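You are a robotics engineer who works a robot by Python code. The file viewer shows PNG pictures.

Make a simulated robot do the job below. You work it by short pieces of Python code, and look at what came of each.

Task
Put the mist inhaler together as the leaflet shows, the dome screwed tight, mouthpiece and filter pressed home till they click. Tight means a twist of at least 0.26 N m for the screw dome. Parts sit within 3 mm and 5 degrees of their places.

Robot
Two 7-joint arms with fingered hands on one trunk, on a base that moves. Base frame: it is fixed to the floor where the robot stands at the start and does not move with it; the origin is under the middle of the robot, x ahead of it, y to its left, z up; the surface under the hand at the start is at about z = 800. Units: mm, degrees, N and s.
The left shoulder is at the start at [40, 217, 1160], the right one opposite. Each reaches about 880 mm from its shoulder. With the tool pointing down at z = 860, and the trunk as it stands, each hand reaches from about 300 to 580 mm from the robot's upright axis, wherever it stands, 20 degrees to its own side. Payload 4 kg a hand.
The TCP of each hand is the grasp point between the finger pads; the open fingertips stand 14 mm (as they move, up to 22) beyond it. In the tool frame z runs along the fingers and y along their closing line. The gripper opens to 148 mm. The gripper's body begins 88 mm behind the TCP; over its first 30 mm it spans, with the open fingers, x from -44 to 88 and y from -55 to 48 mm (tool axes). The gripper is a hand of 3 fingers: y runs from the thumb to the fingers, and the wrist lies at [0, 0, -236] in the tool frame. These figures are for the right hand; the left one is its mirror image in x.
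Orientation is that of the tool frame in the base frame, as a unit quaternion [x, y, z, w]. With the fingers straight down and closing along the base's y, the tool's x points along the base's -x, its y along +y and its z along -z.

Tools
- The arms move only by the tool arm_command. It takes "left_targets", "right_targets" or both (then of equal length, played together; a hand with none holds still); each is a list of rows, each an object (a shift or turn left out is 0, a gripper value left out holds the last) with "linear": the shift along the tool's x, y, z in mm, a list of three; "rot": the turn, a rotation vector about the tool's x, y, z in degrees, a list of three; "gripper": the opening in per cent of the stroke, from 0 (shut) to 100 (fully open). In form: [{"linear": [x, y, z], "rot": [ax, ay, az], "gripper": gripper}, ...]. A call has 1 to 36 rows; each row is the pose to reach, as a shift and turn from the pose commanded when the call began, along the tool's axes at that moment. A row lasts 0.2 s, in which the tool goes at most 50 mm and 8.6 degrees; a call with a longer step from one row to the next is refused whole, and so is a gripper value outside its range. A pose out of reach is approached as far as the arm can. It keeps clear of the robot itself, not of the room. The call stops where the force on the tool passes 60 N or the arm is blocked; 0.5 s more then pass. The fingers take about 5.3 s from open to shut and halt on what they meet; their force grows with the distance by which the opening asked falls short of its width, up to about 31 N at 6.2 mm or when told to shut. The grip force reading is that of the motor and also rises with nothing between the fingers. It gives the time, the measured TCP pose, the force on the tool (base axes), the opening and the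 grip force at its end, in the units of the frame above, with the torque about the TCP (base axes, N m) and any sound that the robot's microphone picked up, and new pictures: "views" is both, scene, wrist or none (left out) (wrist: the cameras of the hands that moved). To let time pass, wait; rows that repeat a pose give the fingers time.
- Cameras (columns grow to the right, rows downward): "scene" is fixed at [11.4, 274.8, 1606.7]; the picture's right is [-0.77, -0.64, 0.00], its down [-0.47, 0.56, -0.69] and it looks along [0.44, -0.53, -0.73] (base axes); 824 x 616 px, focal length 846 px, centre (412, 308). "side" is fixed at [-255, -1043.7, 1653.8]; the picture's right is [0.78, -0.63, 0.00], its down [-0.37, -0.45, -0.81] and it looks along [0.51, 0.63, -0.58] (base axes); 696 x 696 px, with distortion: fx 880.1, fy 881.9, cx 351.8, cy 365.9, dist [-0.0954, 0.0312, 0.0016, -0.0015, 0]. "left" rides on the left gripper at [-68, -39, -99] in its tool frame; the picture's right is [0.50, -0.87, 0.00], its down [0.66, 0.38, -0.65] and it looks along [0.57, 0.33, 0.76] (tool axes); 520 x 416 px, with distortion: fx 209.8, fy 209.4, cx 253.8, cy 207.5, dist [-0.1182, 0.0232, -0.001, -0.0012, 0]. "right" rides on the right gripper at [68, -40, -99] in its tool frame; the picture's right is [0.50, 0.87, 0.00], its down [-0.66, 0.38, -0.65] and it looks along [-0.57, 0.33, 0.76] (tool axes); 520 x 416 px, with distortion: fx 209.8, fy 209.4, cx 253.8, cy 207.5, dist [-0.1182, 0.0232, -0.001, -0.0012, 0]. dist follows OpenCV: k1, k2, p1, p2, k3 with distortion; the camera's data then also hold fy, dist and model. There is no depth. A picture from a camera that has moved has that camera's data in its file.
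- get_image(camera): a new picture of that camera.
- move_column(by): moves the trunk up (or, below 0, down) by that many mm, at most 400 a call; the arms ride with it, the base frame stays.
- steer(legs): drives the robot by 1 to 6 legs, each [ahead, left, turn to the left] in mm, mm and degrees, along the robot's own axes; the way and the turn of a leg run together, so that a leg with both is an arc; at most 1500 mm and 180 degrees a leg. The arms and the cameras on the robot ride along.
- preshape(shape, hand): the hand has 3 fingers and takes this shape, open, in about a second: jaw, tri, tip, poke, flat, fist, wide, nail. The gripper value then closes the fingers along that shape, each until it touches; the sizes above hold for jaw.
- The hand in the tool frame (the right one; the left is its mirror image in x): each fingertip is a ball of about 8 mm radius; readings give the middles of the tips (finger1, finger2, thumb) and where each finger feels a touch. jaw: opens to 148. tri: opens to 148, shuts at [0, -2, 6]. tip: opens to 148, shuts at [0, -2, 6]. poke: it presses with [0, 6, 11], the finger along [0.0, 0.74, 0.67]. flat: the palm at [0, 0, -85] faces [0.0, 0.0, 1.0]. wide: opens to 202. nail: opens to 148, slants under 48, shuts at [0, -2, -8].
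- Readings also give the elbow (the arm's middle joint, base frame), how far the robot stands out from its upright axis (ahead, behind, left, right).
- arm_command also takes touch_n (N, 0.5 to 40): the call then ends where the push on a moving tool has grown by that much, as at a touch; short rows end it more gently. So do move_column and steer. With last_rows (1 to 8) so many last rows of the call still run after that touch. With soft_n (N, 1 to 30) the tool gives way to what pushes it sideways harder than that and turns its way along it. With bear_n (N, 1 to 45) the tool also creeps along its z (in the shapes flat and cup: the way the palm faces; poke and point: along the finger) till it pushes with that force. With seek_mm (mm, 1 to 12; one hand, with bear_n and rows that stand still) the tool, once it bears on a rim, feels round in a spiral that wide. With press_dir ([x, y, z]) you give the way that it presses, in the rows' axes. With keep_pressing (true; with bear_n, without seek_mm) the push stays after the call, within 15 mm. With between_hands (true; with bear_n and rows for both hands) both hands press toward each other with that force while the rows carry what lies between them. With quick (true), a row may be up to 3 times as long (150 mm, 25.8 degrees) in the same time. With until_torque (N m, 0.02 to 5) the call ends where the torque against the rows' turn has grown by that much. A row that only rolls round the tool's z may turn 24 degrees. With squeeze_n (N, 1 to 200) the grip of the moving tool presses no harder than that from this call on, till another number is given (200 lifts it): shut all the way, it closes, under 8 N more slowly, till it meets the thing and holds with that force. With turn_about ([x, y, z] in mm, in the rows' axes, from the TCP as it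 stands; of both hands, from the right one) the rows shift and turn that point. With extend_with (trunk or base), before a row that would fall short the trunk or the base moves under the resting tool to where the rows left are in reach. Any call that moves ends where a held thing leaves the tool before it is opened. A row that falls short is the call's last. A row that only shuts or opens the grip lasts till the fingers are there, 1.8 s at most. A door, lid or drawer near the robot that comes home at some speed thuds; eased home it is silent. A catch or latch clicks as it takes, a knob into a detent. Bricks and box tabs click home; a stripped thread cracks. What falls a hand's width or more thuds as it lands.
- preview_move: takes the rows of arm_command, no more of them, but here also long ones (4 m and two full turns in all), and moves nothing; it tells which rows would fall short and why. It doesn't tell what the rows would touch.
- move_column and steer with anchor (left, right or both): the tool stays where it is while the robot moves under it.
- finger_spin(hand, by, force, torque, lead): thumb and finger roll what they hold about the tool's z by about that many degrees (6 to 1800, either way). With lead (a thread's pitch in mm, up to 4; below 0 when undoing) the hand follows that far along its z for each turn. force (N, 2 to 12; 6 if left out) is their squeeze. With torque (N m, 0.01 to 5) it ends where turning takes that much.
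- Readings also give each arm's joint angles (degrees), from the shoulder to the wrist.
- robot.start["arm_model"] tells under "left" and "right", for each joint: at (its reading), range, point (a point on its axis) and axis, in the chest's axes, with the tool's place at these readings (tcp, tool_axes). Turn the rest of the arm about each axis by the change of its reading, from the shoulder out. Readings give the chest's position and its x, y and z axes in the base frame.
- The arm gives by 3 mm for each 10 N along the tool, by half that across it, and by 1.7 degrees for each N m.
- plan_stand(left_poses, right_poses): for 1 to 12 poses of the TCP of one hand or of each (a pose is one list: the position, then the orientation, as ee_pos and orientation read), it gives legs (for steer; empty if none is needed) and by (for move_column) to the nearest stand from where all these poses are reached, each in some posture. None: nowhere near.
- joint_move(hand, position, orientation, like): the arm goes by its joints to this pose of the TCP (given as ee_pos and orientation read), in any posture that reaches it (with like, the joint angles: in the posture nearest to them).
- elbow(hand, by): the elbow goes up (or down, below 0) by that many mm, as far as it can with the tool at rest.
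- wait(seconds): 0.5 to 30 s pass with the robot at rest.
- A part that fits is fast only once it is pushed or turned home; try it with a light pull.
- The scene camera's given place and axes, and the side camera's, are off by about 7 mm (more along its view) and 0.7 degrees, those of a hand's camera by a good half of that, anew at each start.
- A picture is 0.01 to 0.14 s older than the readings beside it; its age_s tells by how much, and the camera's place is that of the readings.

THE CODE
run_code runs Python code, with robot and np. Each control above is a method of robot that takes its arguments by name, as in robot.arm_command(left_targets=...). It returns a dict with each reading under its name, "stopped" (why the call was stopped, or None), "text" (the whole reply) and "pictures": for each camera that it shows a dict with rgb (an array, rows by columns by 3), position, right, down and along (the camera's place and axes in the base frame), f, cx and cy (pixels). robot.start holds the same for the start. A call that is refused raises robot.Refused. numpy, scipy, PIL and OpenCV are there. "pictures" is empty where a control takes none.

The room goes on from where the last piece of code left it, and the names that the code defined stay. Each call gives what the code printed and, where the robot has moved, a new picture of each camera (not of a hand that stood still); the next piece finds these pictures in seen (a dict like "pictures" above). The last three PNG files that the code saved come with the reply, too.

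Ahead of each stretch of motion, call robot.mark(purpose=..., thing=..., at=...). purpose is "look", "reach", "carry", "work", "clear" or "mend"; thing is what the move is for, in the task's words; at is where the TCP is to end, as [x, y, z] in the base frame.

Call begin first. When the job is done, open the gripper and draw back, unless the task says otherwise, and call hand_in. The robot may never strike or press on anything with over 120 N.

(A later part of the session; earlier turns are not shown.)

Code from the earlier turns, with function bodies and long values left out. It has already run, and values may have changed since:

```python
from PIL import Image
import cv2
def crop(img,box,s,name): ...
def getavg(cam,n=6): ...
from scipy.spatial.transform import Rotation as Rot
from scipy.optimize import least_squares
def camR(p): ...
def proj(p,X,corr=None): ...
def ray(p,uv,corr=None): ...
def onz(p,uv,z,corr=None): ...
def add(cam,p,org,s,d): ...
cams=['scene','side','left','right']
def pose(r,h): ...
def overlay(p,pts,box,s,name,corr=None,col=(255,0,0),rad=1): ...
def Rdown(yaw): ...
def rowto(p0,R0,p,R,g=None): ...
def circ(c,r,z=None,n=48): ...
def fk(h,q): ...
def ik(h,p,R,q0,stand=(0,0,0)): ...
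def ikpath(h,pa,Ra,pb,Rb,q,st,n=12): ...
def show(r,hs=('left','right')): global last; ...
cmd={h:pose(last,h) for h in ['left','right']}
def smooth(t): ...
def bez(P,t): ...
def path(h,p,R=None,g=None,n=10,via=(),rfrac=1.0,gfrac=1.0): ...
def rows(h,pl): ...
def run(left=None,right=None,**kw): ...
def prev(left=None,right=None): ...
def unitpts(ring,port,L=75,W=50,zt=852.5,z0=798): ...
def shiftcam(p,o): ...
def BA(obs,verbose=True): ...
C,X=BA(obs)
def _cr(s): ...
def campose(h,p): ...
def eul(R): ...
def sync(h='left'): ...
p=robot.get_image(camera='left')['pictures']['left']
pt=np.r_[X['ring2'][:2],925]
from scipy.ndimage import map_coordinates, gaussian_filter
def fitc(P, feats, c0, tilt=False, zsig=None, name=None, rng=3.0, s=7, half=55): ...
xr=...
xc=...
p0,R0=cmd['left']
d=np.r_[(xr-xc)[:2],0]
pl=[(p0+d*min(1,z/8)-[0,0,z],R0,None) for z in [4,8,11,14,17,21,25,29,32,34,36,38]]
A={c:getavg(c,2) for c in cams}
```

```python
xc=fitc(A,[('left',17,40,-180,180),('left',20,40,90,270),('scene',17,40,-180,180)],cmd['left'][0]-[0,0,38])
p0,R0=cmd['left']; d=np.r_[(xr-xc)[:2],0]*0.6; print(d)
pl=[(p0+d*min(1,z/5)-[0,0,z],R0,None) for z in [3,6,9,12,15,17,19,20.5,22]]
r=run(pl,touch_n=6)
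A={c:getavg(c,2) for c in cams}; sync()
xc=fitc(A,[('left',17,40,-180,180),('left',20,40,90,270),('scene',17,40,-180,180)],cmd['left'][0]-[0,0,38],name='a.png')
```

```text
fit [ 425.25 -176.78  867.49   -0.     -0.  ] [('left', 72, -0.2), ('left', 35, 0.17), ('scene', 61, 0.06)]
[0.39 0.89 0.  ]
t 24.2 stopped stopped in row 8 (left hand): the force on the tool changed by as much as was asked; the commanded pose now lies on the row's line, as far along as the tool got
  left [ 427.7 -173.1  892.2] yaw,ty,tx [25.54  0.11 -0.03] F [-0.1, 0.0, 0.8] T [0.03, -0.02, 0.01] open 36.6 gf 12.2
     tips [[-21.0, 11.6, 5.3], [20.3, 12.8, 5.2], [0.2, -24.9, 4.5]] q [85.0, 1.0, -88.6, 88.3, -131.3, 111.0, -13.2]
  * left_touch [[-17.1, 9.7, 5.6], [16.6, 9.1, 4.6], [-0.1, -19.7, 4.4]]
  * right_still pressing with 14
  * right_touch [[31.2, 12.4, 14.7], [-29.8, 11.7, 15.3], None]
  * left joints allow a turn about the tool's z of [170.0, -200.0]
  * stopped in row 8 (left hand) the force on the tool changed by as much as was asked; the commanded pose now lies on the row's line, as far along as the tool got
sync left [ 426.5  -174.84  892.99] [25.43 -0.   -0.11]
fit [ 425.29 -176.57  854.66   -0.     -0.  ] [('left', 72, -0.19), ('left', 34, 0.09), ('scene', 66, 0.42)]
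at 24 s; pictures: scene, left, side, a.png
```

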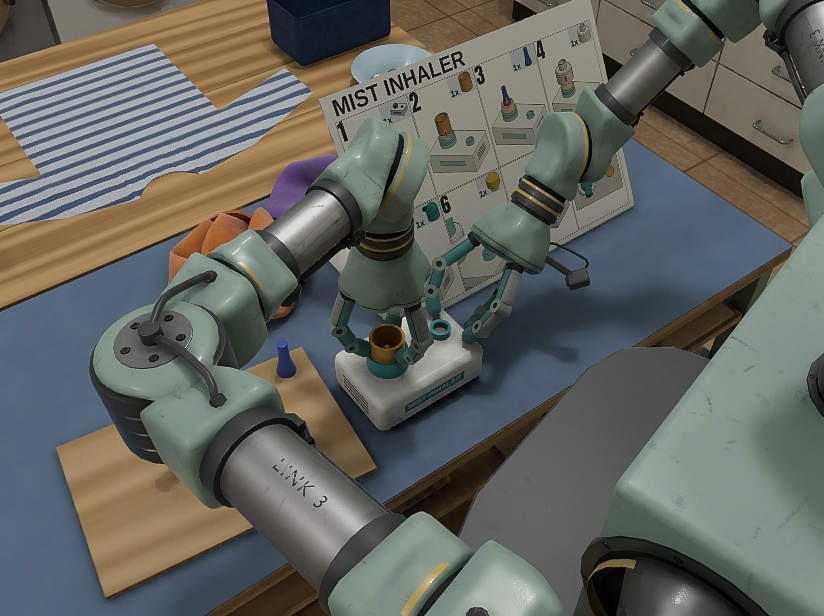

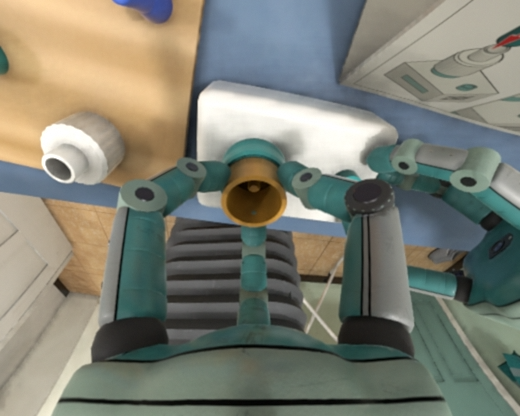

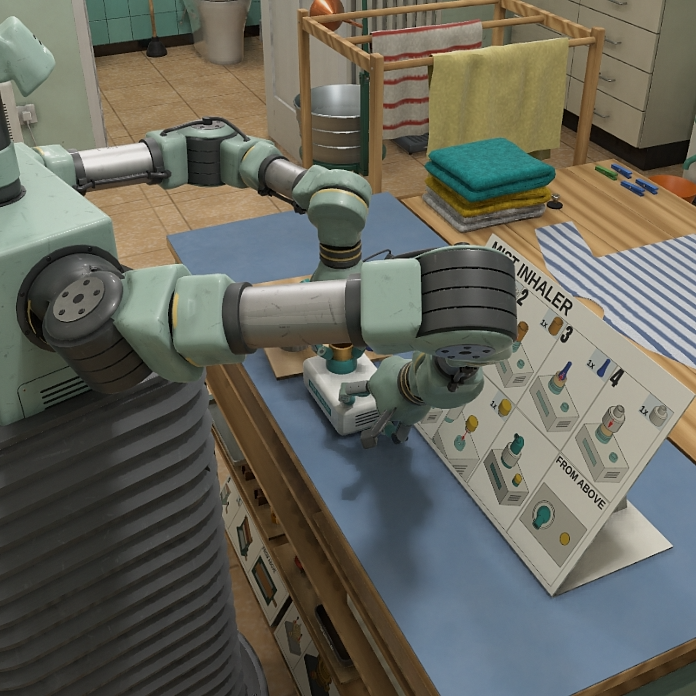

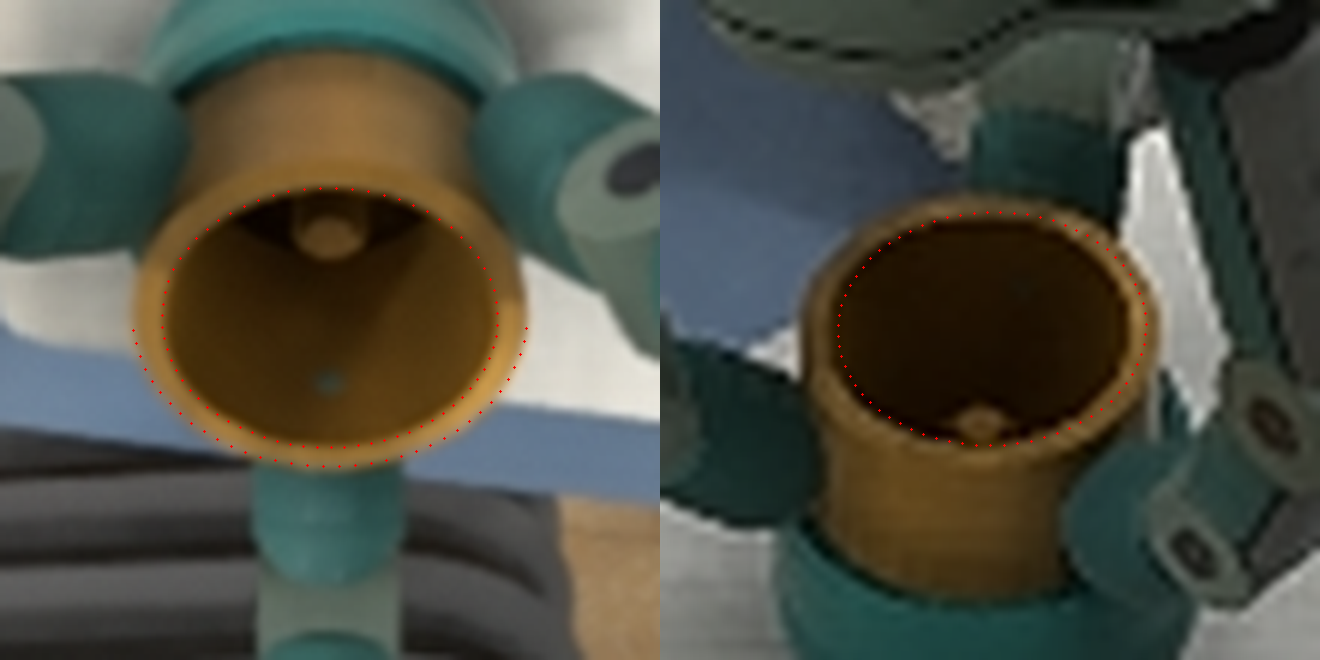

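```python
p0,R0=cmd['left']
robot.mark(purpose='clear',thing='medicine cup',at=list(p0))
r=run([(p0,R0,35)])
pt=np.r_[X['cone'][:2],878]
pl=path('left',pt,Rdown(25),None,12,via=[p0+[0,0,55],p0+[0,0,60],pt+[0,0,60]])
gs=np.interp(range(12),[0,3,9],[35,35,17])
pl=[(p,R,g) for (p,R,_),g in zip(pl,gs)]
print(np.array([np.r_[p,g] for p,R,g in pl]))
robot.mark(purpose='reach',thing='blue cone',at=list(pt))
if prev(pl): r=run(pl)
A={c:getavg(c,3) for c in cams}; sync()
crop(A['left']['rgb'],(180,100,330,250),6,'a.png')
crop(A['scene']['rgb'],(230,290,450,400),6,'c.png')
```

```text
t 25.4 stopped None
  left [ 427.6 -173.2  892.1] yaw,ty,tx [25.54  0.09 -0.14] F [-0.1, -0.1, 0.2] T [0.01, 0.02, -0.02] open 51.8 gf 0.1
     tips [[-29.1, 16.3, 5.9], [29.4, 17.5, 5.1], [-0.5, -32.4, 6.2]] q [84.9, 1.1, -88.5, 88.4, -131.3, 110.9, -13.2]
  * left_mean force [0.13, 0.05, 0.38]
  * right_mean force [-0.01, 0.06, 14.59]
  * right_still pressing with 14
  * right_touch [[30.7, 12.3, 15.1], [-30.8, 12.4, 15.2], None]
  * left joints allow a turn about the tool's z of [170.0, -200.0]
[[ 426.5  -174.84  897.2    35.  ]
 [ 426.67 -174.75  907.69   35.  ]
 [ 427.99 -174.05  920.46   35.  ]
 [ 432.72 -171.56  931.7    35.  ]
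 [ 443.43 -165.92  938.58   32.  ]
 [ 461.11 -156.61  939.55   29.  ]
 [ 483.74 -144.69  934.29   26.  ]
 [ 506.53 -132.69  923.56   23.  ]
 [ 524.22 -123.38  909.26   20.  ]
 [ 533.97 -118.24  894.33   17.  ]
 [ 537.01 -116.64  882.62   17.  ]
 [ 537.26 -116.51  878.     17.  ]]
every row is in reach
left fingertips at the last pose, as now bent (base frame): [[558.0, -89.0, 871.0], [505.0, -113.0, 872.0], [552.0, -146.0, 871.0]]
t 28.5 stopped None
  left [ 539.2 -117.6  877.3] yaw,ty,tx [24.96 -0.02 -0.11] F [-0.8, 0.1, -0.2] T [0.01, -0.03, -0.02] open 24.9 gf 0.0
     tips [[-16.8, 8.9, 5.0], [17.5, 9.3, 4.4], [-0.2, -20.4, 6.2]] q [86.2, 3.1, -91.8, 65.7, -125.5, 104.4, -35.0]
  * right_still pressing with 14
  * right_touch [[28.7, 12.0, 14.5], [-30.2, 11.9, 15.0], None]
  * left joints allow a turn about the tool's z of [140.0, -220.0]
sync left [ 538.46 -117.04  876.48] [24.93 -0.   -0.1 ]
at 28 s; pictures: scene, left, side, a.png, c.png
```

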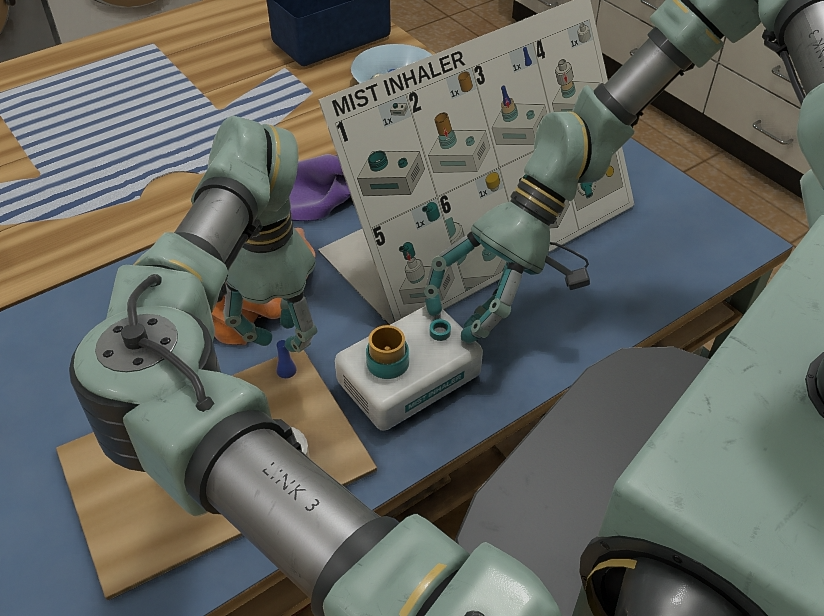

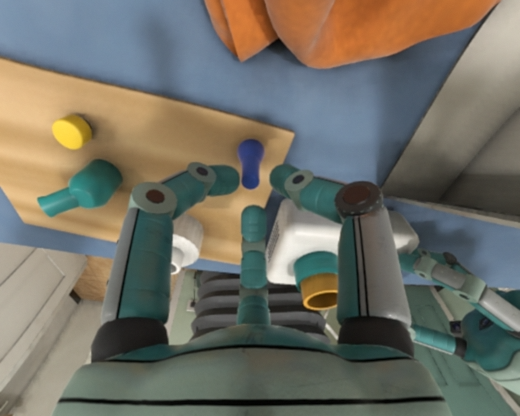

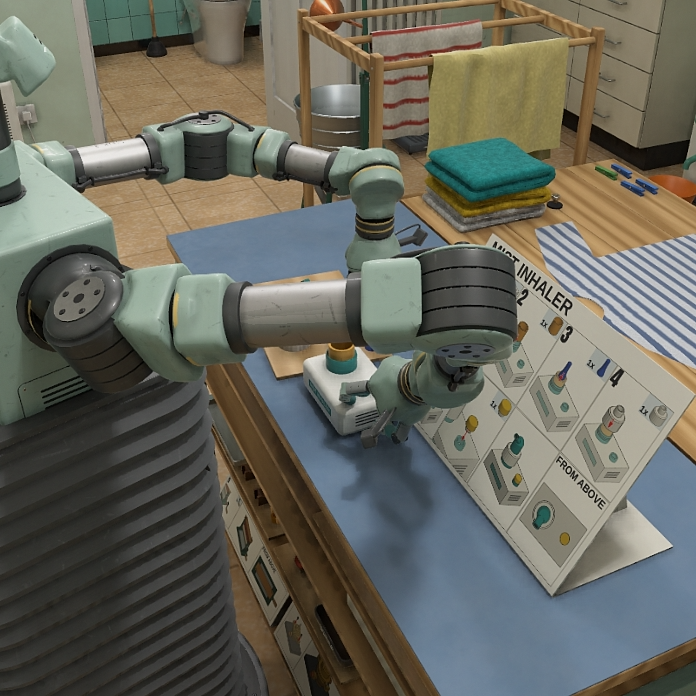

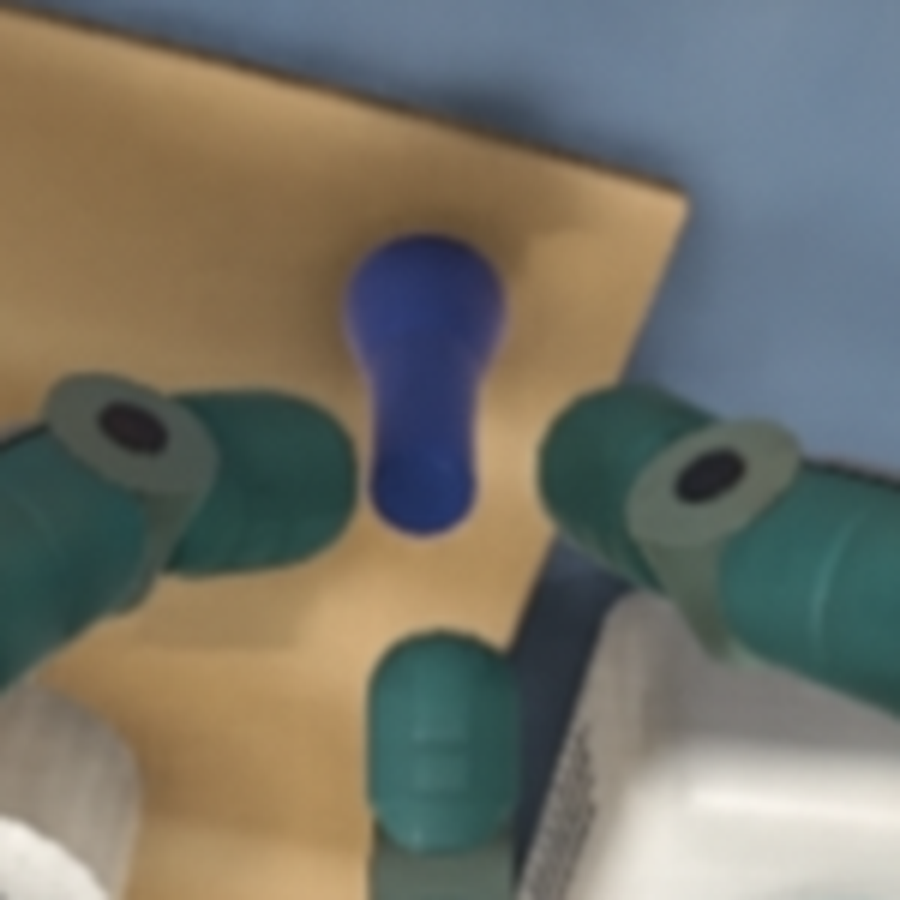

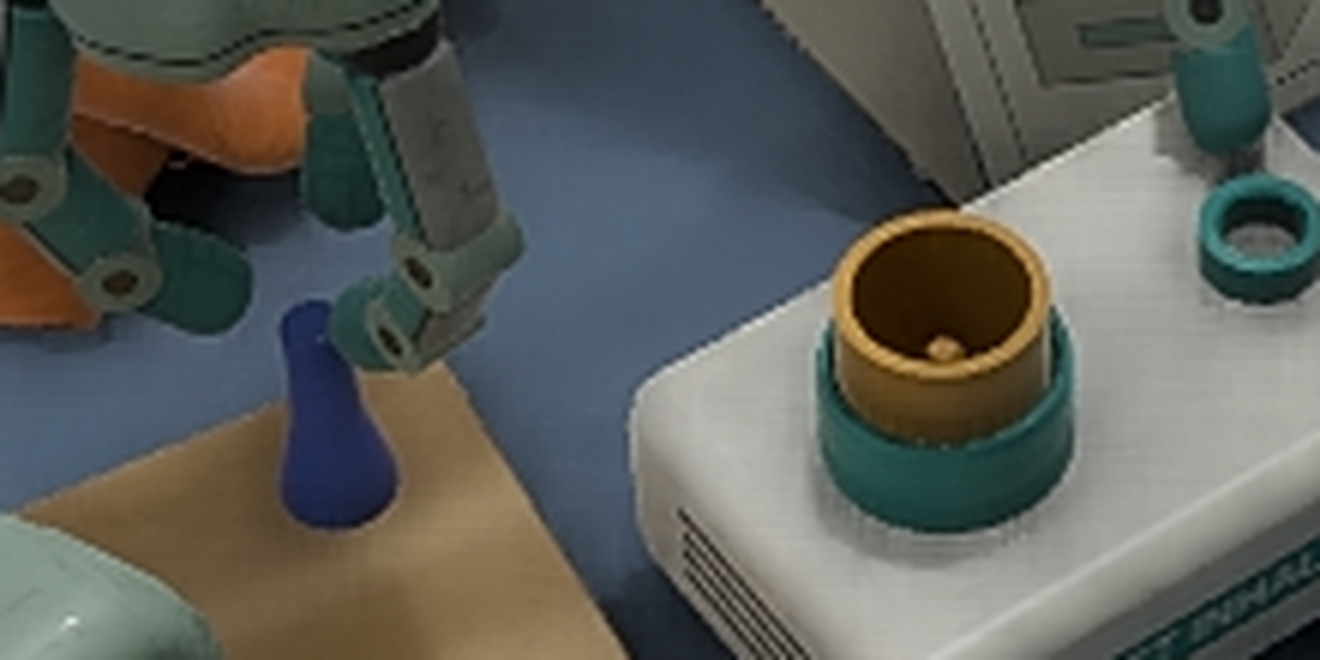

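```python
GOFF=Rdown(25.4).inv().apply([-1.2,-1.5,0]); print(GOFF)
xk=fitc(A,[('left',12,0,-80,80),('left',6,50,100,260),('scene',12,0,-80,80),('scene',6,50,130,260)],X['cone']-[0,0,50],name='a.png',rng=4)
print('cone from left only',onz(A['left'],[(180+423.5/6,100+487/6)],852.3,C['left']), 'grip axis',cmd['left'][0]+cmd['left'][1].apply(GOFF))
xcup=fitc(A,[('side',24,0,-80,80),('scene',24,0,-80,80),('scene',17,40,-180,180),('left',17,40,-180,180)],[425.9,-175.3,851],name='b.png')
Acup=A
```

```text
[ 1.73 -0.84  0.  ]
fit [ 536.68 -116.1   803.59    0.      0.  ] [('left', 32, -0.49), ('left', 32, -0.21), ('scene', 32, -0.31), ('scene', 26, -0.13)]
cone from left only [[ 536.93 -116.31  852.3 ]] grip axis [ 537.25 -118.53  876.49]
fit [ 426.1  -175.44  850.88    0.     -0.  ] [('side', 32, 0.31), ('scene', 32, 0.35), ('scene', 70, -0.16), ('left', 53, -0.37)]
at 28 s; pictures: a.png, b.png
```

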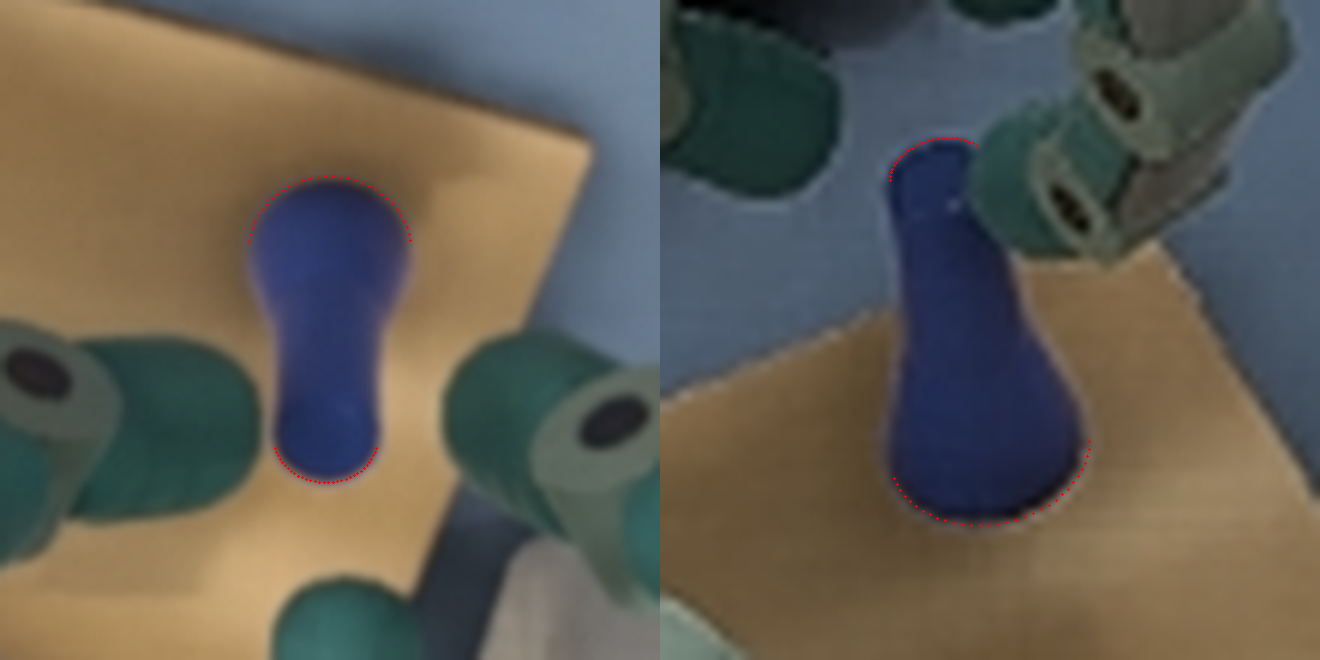

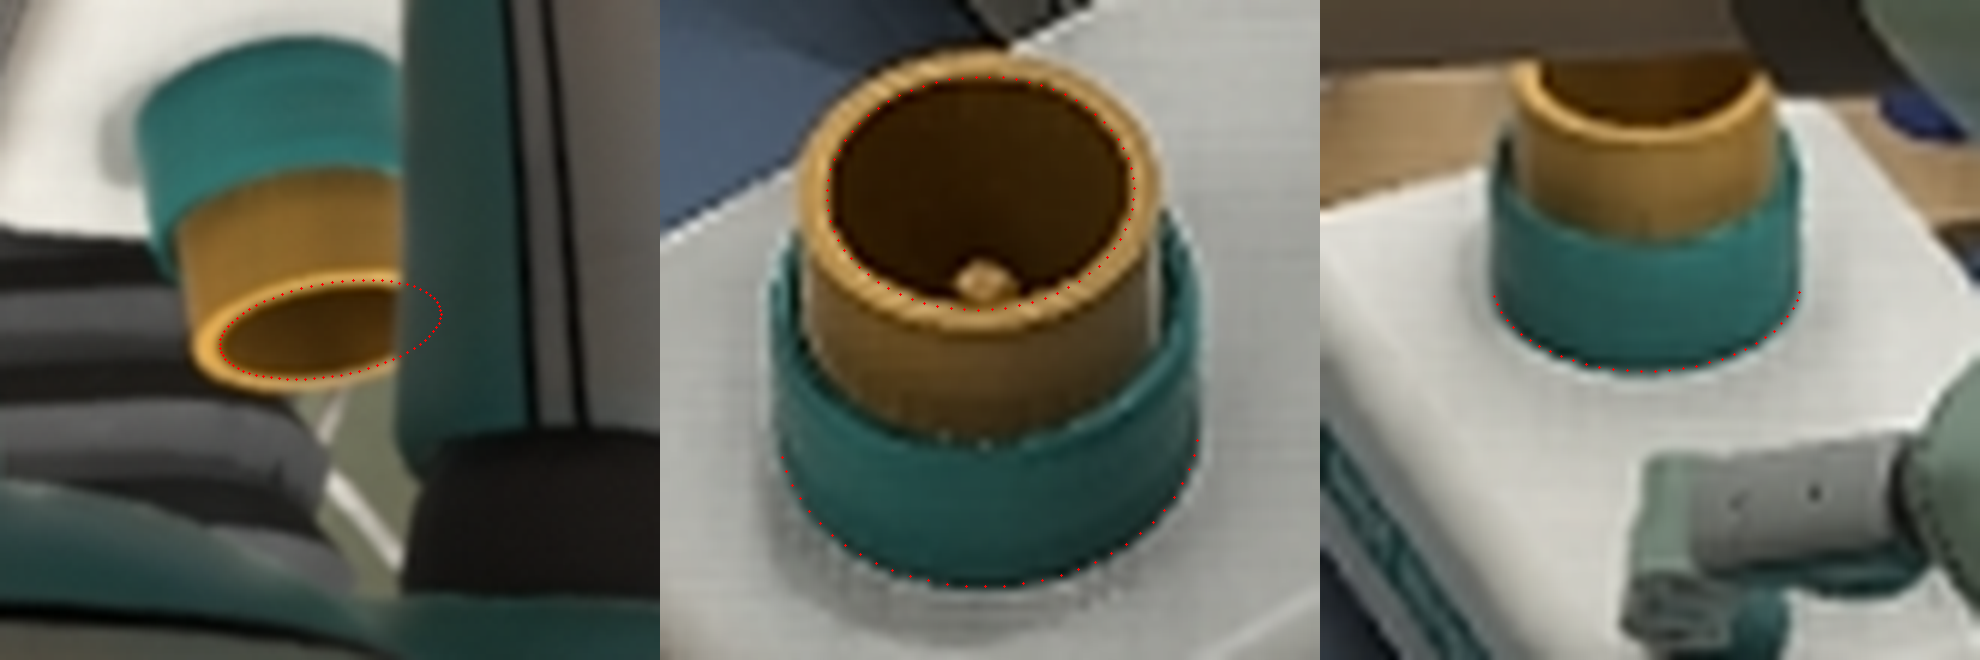

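```python
p0,R0=cmd['left']
pt=np.r_[536.8,-116.2,852.2]-Rdown(25).apply(GOFF)
robot.mark(purpose='reach',thing='blue cone',at=list(pt))
r=run(path('left',pt,Rdown(25),13,5,via=[pt+[0,0,15]]))
A={c:getavg(c,2) for c in ['left','scene']}; sync()
xk=fitc(A,[('left',12,0,-70,70),('left',6,50,100,260),('scene',12,0,-80,80)],xk[:3],name='a.png',zsig=0.3)
print('grip axis',cmd['left'][0]+cmd['left'][1].apply(GOFF))
```

```text
t 30.0 stopped None
  left [ 537.  -114.7  851.4] yaw,ty,tx [24.96  0.09 -0.14] F [0.0, 0.3, -0.4] T [0.01, 0.0, -0.04] open 19.3 gf 0.1
     tips [[-14.6, 8.8, 6.4], [14.4, 8.7, 5.7], [0.7, -18.5, 6.4]] q [83.1, 3.4, -90.9, 65.5, -128.3, 103.6, -34.9]
  * right_still pressing with 14
  * right_touch [[29.5, 12.2, 14.9], [-30.3, 12.1, 14.9], None]
  * left joints allow a turn about the tool's z of [140.0, -220.0]
sync left [ 538.02 -114.55  852.73] [25.    0.02  0.01]
fit [ 536.35 -116.86  803.69    0.     -0.  ] [('left', 28, -0.11), ('left', 32, 0.1), ('scene', 32, -0.06)]
grip axis [ 536.81 -116.04  852.73]
at 30 s; pictures: scene, left, side, a.png
```

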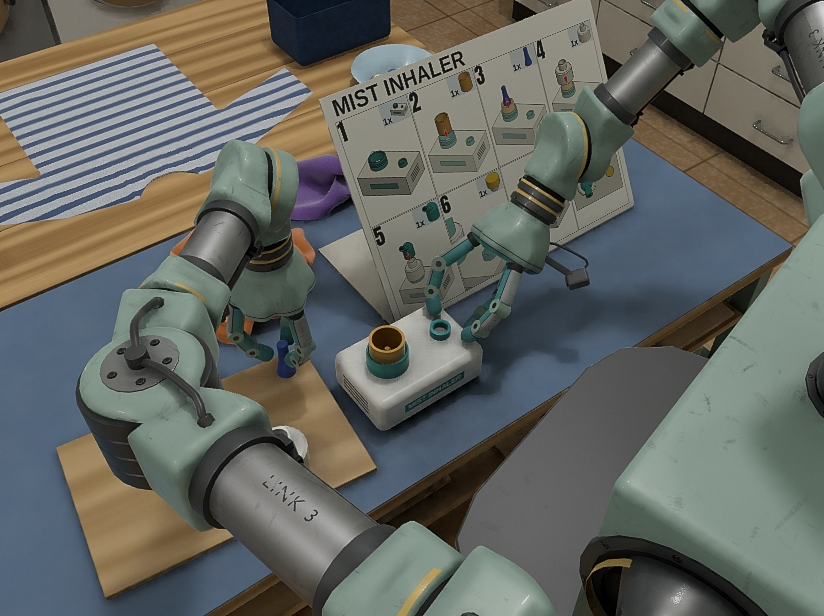

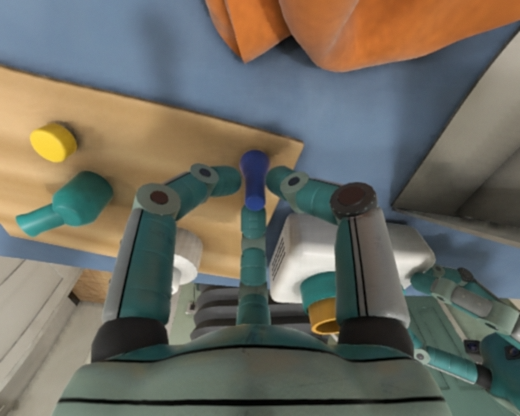

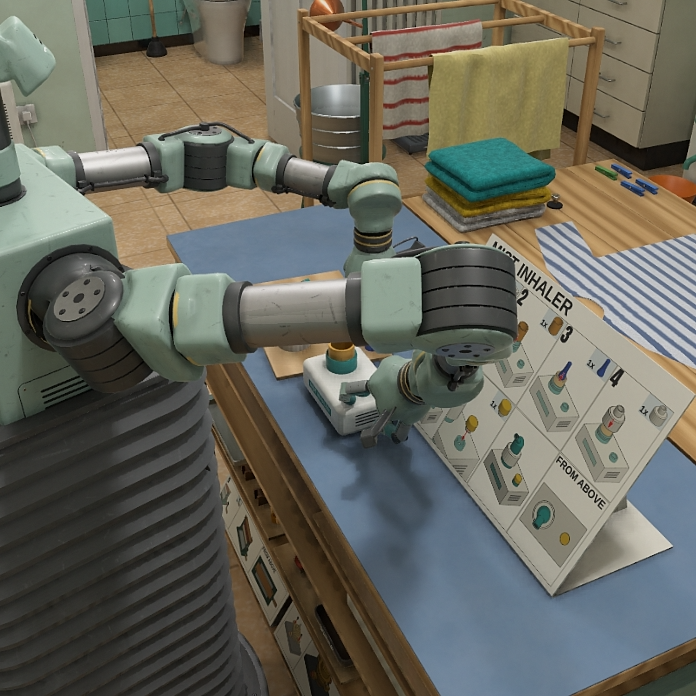

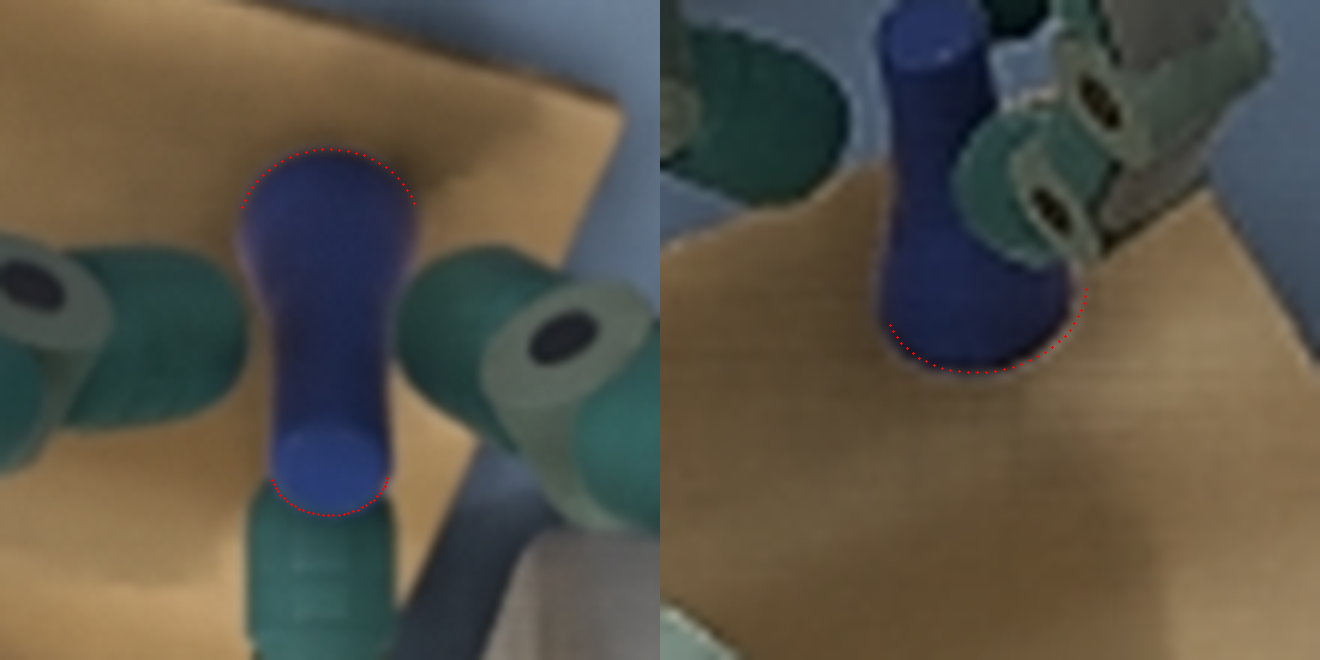

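```python
p0,R0=cmd['left']; p1=p0+[-0.2,-0.5,0]
r=run([(p1,R0,0),(p1,R0,0),(p1,R0,0)],squeeze_n=7)
A={c:getavg(c,2) for c in ['left','scene']}; sync()
xk2=fitc(A,[('left',12,0,-70,70),('left',6,50,100,260),('scene',12,0,-80,80),('scene',6,50,130,260)],xk[:3],name='a.png',tilt=True)
```

```text
t 31.3 stopped None
  left [ 537.2 -114.2  852.4] yaw,ty,tx [24.96  0.09 -0.14] F [0.0, 1.0, -1.0] T [0.01, 0.01, -0.01] open 10.7 gf 7.3
     tips [[-11.6, 5.5, 4.4], [9.5, 5.7, 5.7], [-0.6, -11.8, 4.9]] q [83.0, 3.4, -90.9, 65.6, -128.3, 103.6, -34.8]
  * left_mean force [0.27, -0.1, 0.31]
  * left_touch [[-6.7, 3.1, 5.2], [5.5, 4.0, 6.6], [-0.5, -7.3, 5.9]]
  * right_mean force [0.63, 0.08, 13.3]
  * right_still pressing with 14
  * right_touch [[29.5, 12.5, 15.7], [-29.8, 11.4, 15.2], None]
  * left joints allow a turn about the tool's z of [140.0, -220.0]
sync left [ 538.35 -115.6   852.18] [25.04 -0.   -0.11]
fit [ 537.52 -116.6   803.85   -0.19   -0.84] [('left', 28, -0.08), ('left', 32, 0.28), ('scene', 32, 0.12), ('scene', 26, -0.07)]
at 31 s; pictures: scene, left, side, a.png
```

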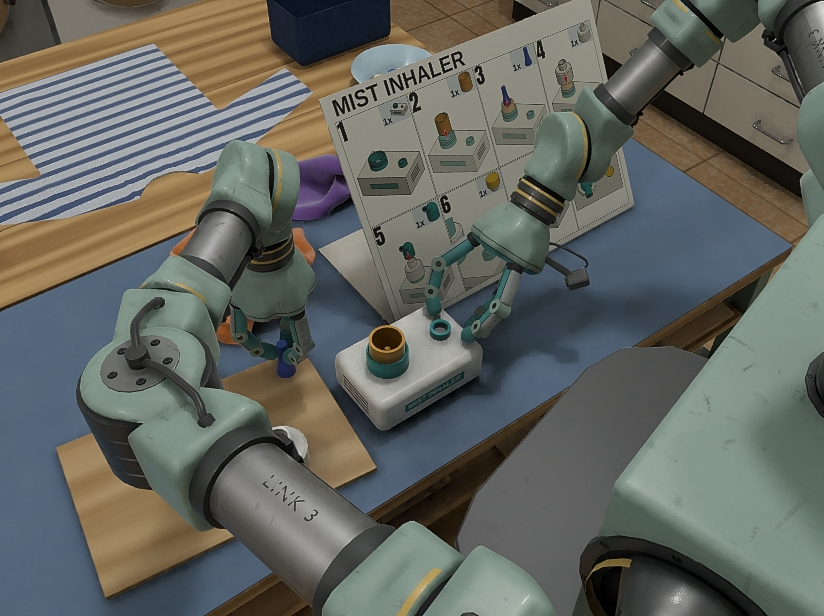

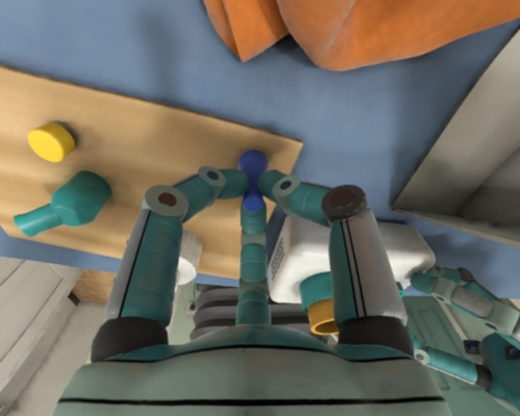

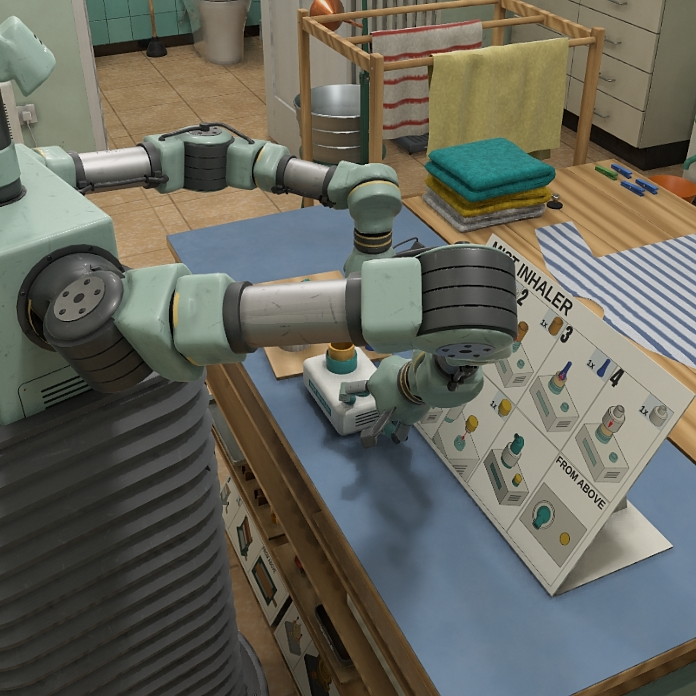

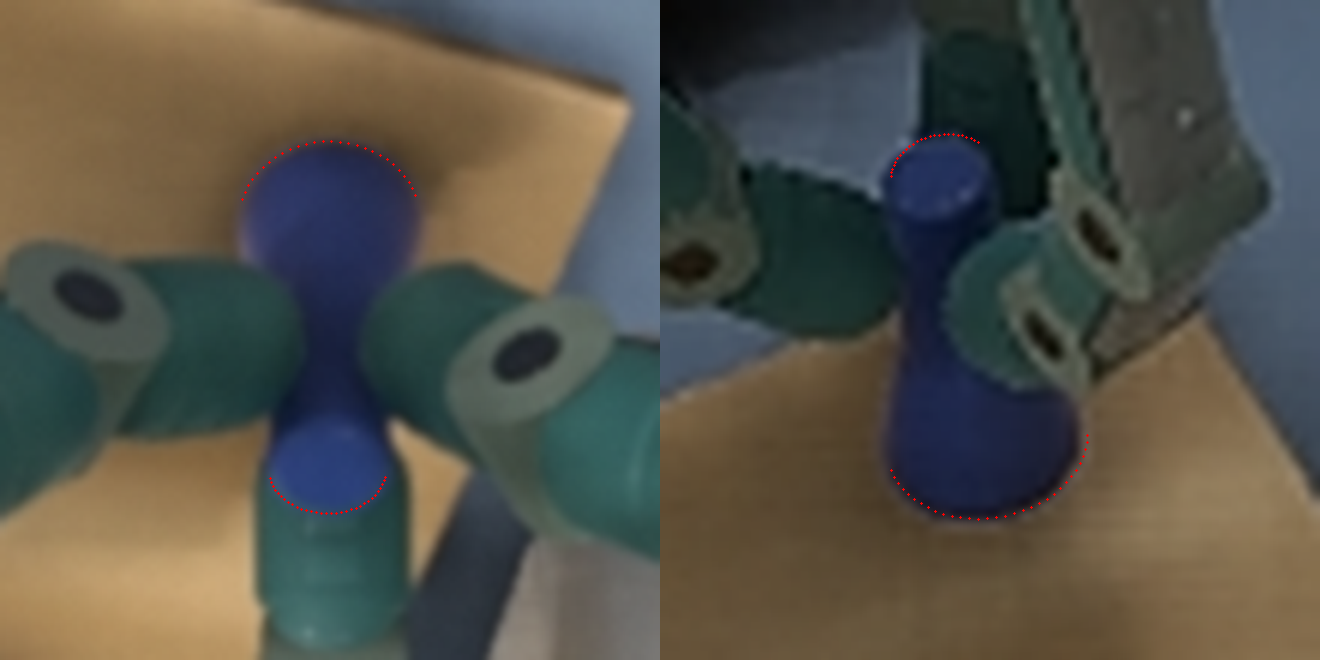

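```python
p0,R0=cmd['left']; RC=np.array([426.0,-175.4])
pt=np.r_[RC,946]-Rdown(25).apply(GOFF)
pl=path('left',pt,Rdown(25),None,15,via=[p0+[0,0,100],p0+[0,0,130],pt+[0,0,45],pt+[0,0,25]])
print(np.array([p for p,R,g in pl]).round())
robot.mark(purpose='carry',thing='blue cone',at=list(pt))
if prev(pl): r=run(pl)
A={c:getavg(c,3) for c in cams}; sync()
xk=fitc(A,[('left',11.7,0,-70,70),('left',6,50,100,260),('scene',11.7,0,-80,80),('scene',6,50,130,260)],cmd['left'][0]+cmd['left'][1].apply(GOFF)-[0,0,48],name='a.png',tilt=True)
xq=fitc(A,[('left',16.7,40,-100,100),('scene',16.7,40,-100,100),('side',16.7,40,-70,70)],xcup[:3],name='b.png')
crop(A['right']['rgb'],(240,130,400,290),6,'c.png')
```

```text
[[ 538. -116.  858.]
 [ 538. -116.  875.]
 [ 537. -116.  897.]
 [ 534. -118.  921.]
 [ 526. -122.  942.]
 [ 512. -129.  959.]
 [ 493. -139.  970.]
 [ 472. -150.  975.]
 [ 454. -160.  975.]
 [ 440. -167.  972.]
 [ 432. -172.  965.]
 [ 428. -173.  958.]
 [ 427. -174.  952.]
 [ 427. -174.  948.]
 [ 427. -174.  946.]]
every row is in reach
left fingertips at the last pose, as now bent (base frame): [[434.0, -162.0, 941.0], [415.0, -171.0, 940.0], [431.0, -183.0, 941.0]]
t 34.8 stopped None
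  left [ 425.1 -173.4  945.2] yaw,ty,tx [24.82 -0.17  0.27] F [0.0, -0.6, 0.1] T [0.01, 0.01, -0.03] open 10.8 gf 7.0
     tips [[-11.6, 5.5, 4.4], [10.5, 5.8, 6.3], [-0.6, -11.8, 4.9]] q [91.2, 1.0, -86.8, 89.0, -127.2, 114.4, -14.6]
  * left_touch [[-5.6, 2.4, 6.3], [5.2, 4.5, 6.4], [-0.2, -7.3, 6.5]]
  * right_still pressing with 14
  * right_touch [[30.1, 12.0, 14.3], [-30.8, 12.7, 15.2], None]
  * left joints allow a turn about the tool's z of [160.0, -210.0]
sync left [ 425.05 -173.37  946.14] [24.93 -0.29  0.28]
fit [ 425.23 -174.1   898.36    1.17   -1.38] [('left', 28, 0.11), ('left', 31, 0.1), ('scene', 32, 0.17), ('scene', 24, 0.12)]
fit [ 426.11 -175.42  851.25    0.     -0.  ] [('left', 40, -0.06), ('scene', 40, -0.02), ('side', 28, 0.14)]
at 35 s; pictures: scene, left, side, a.png, b.png, c.png
```

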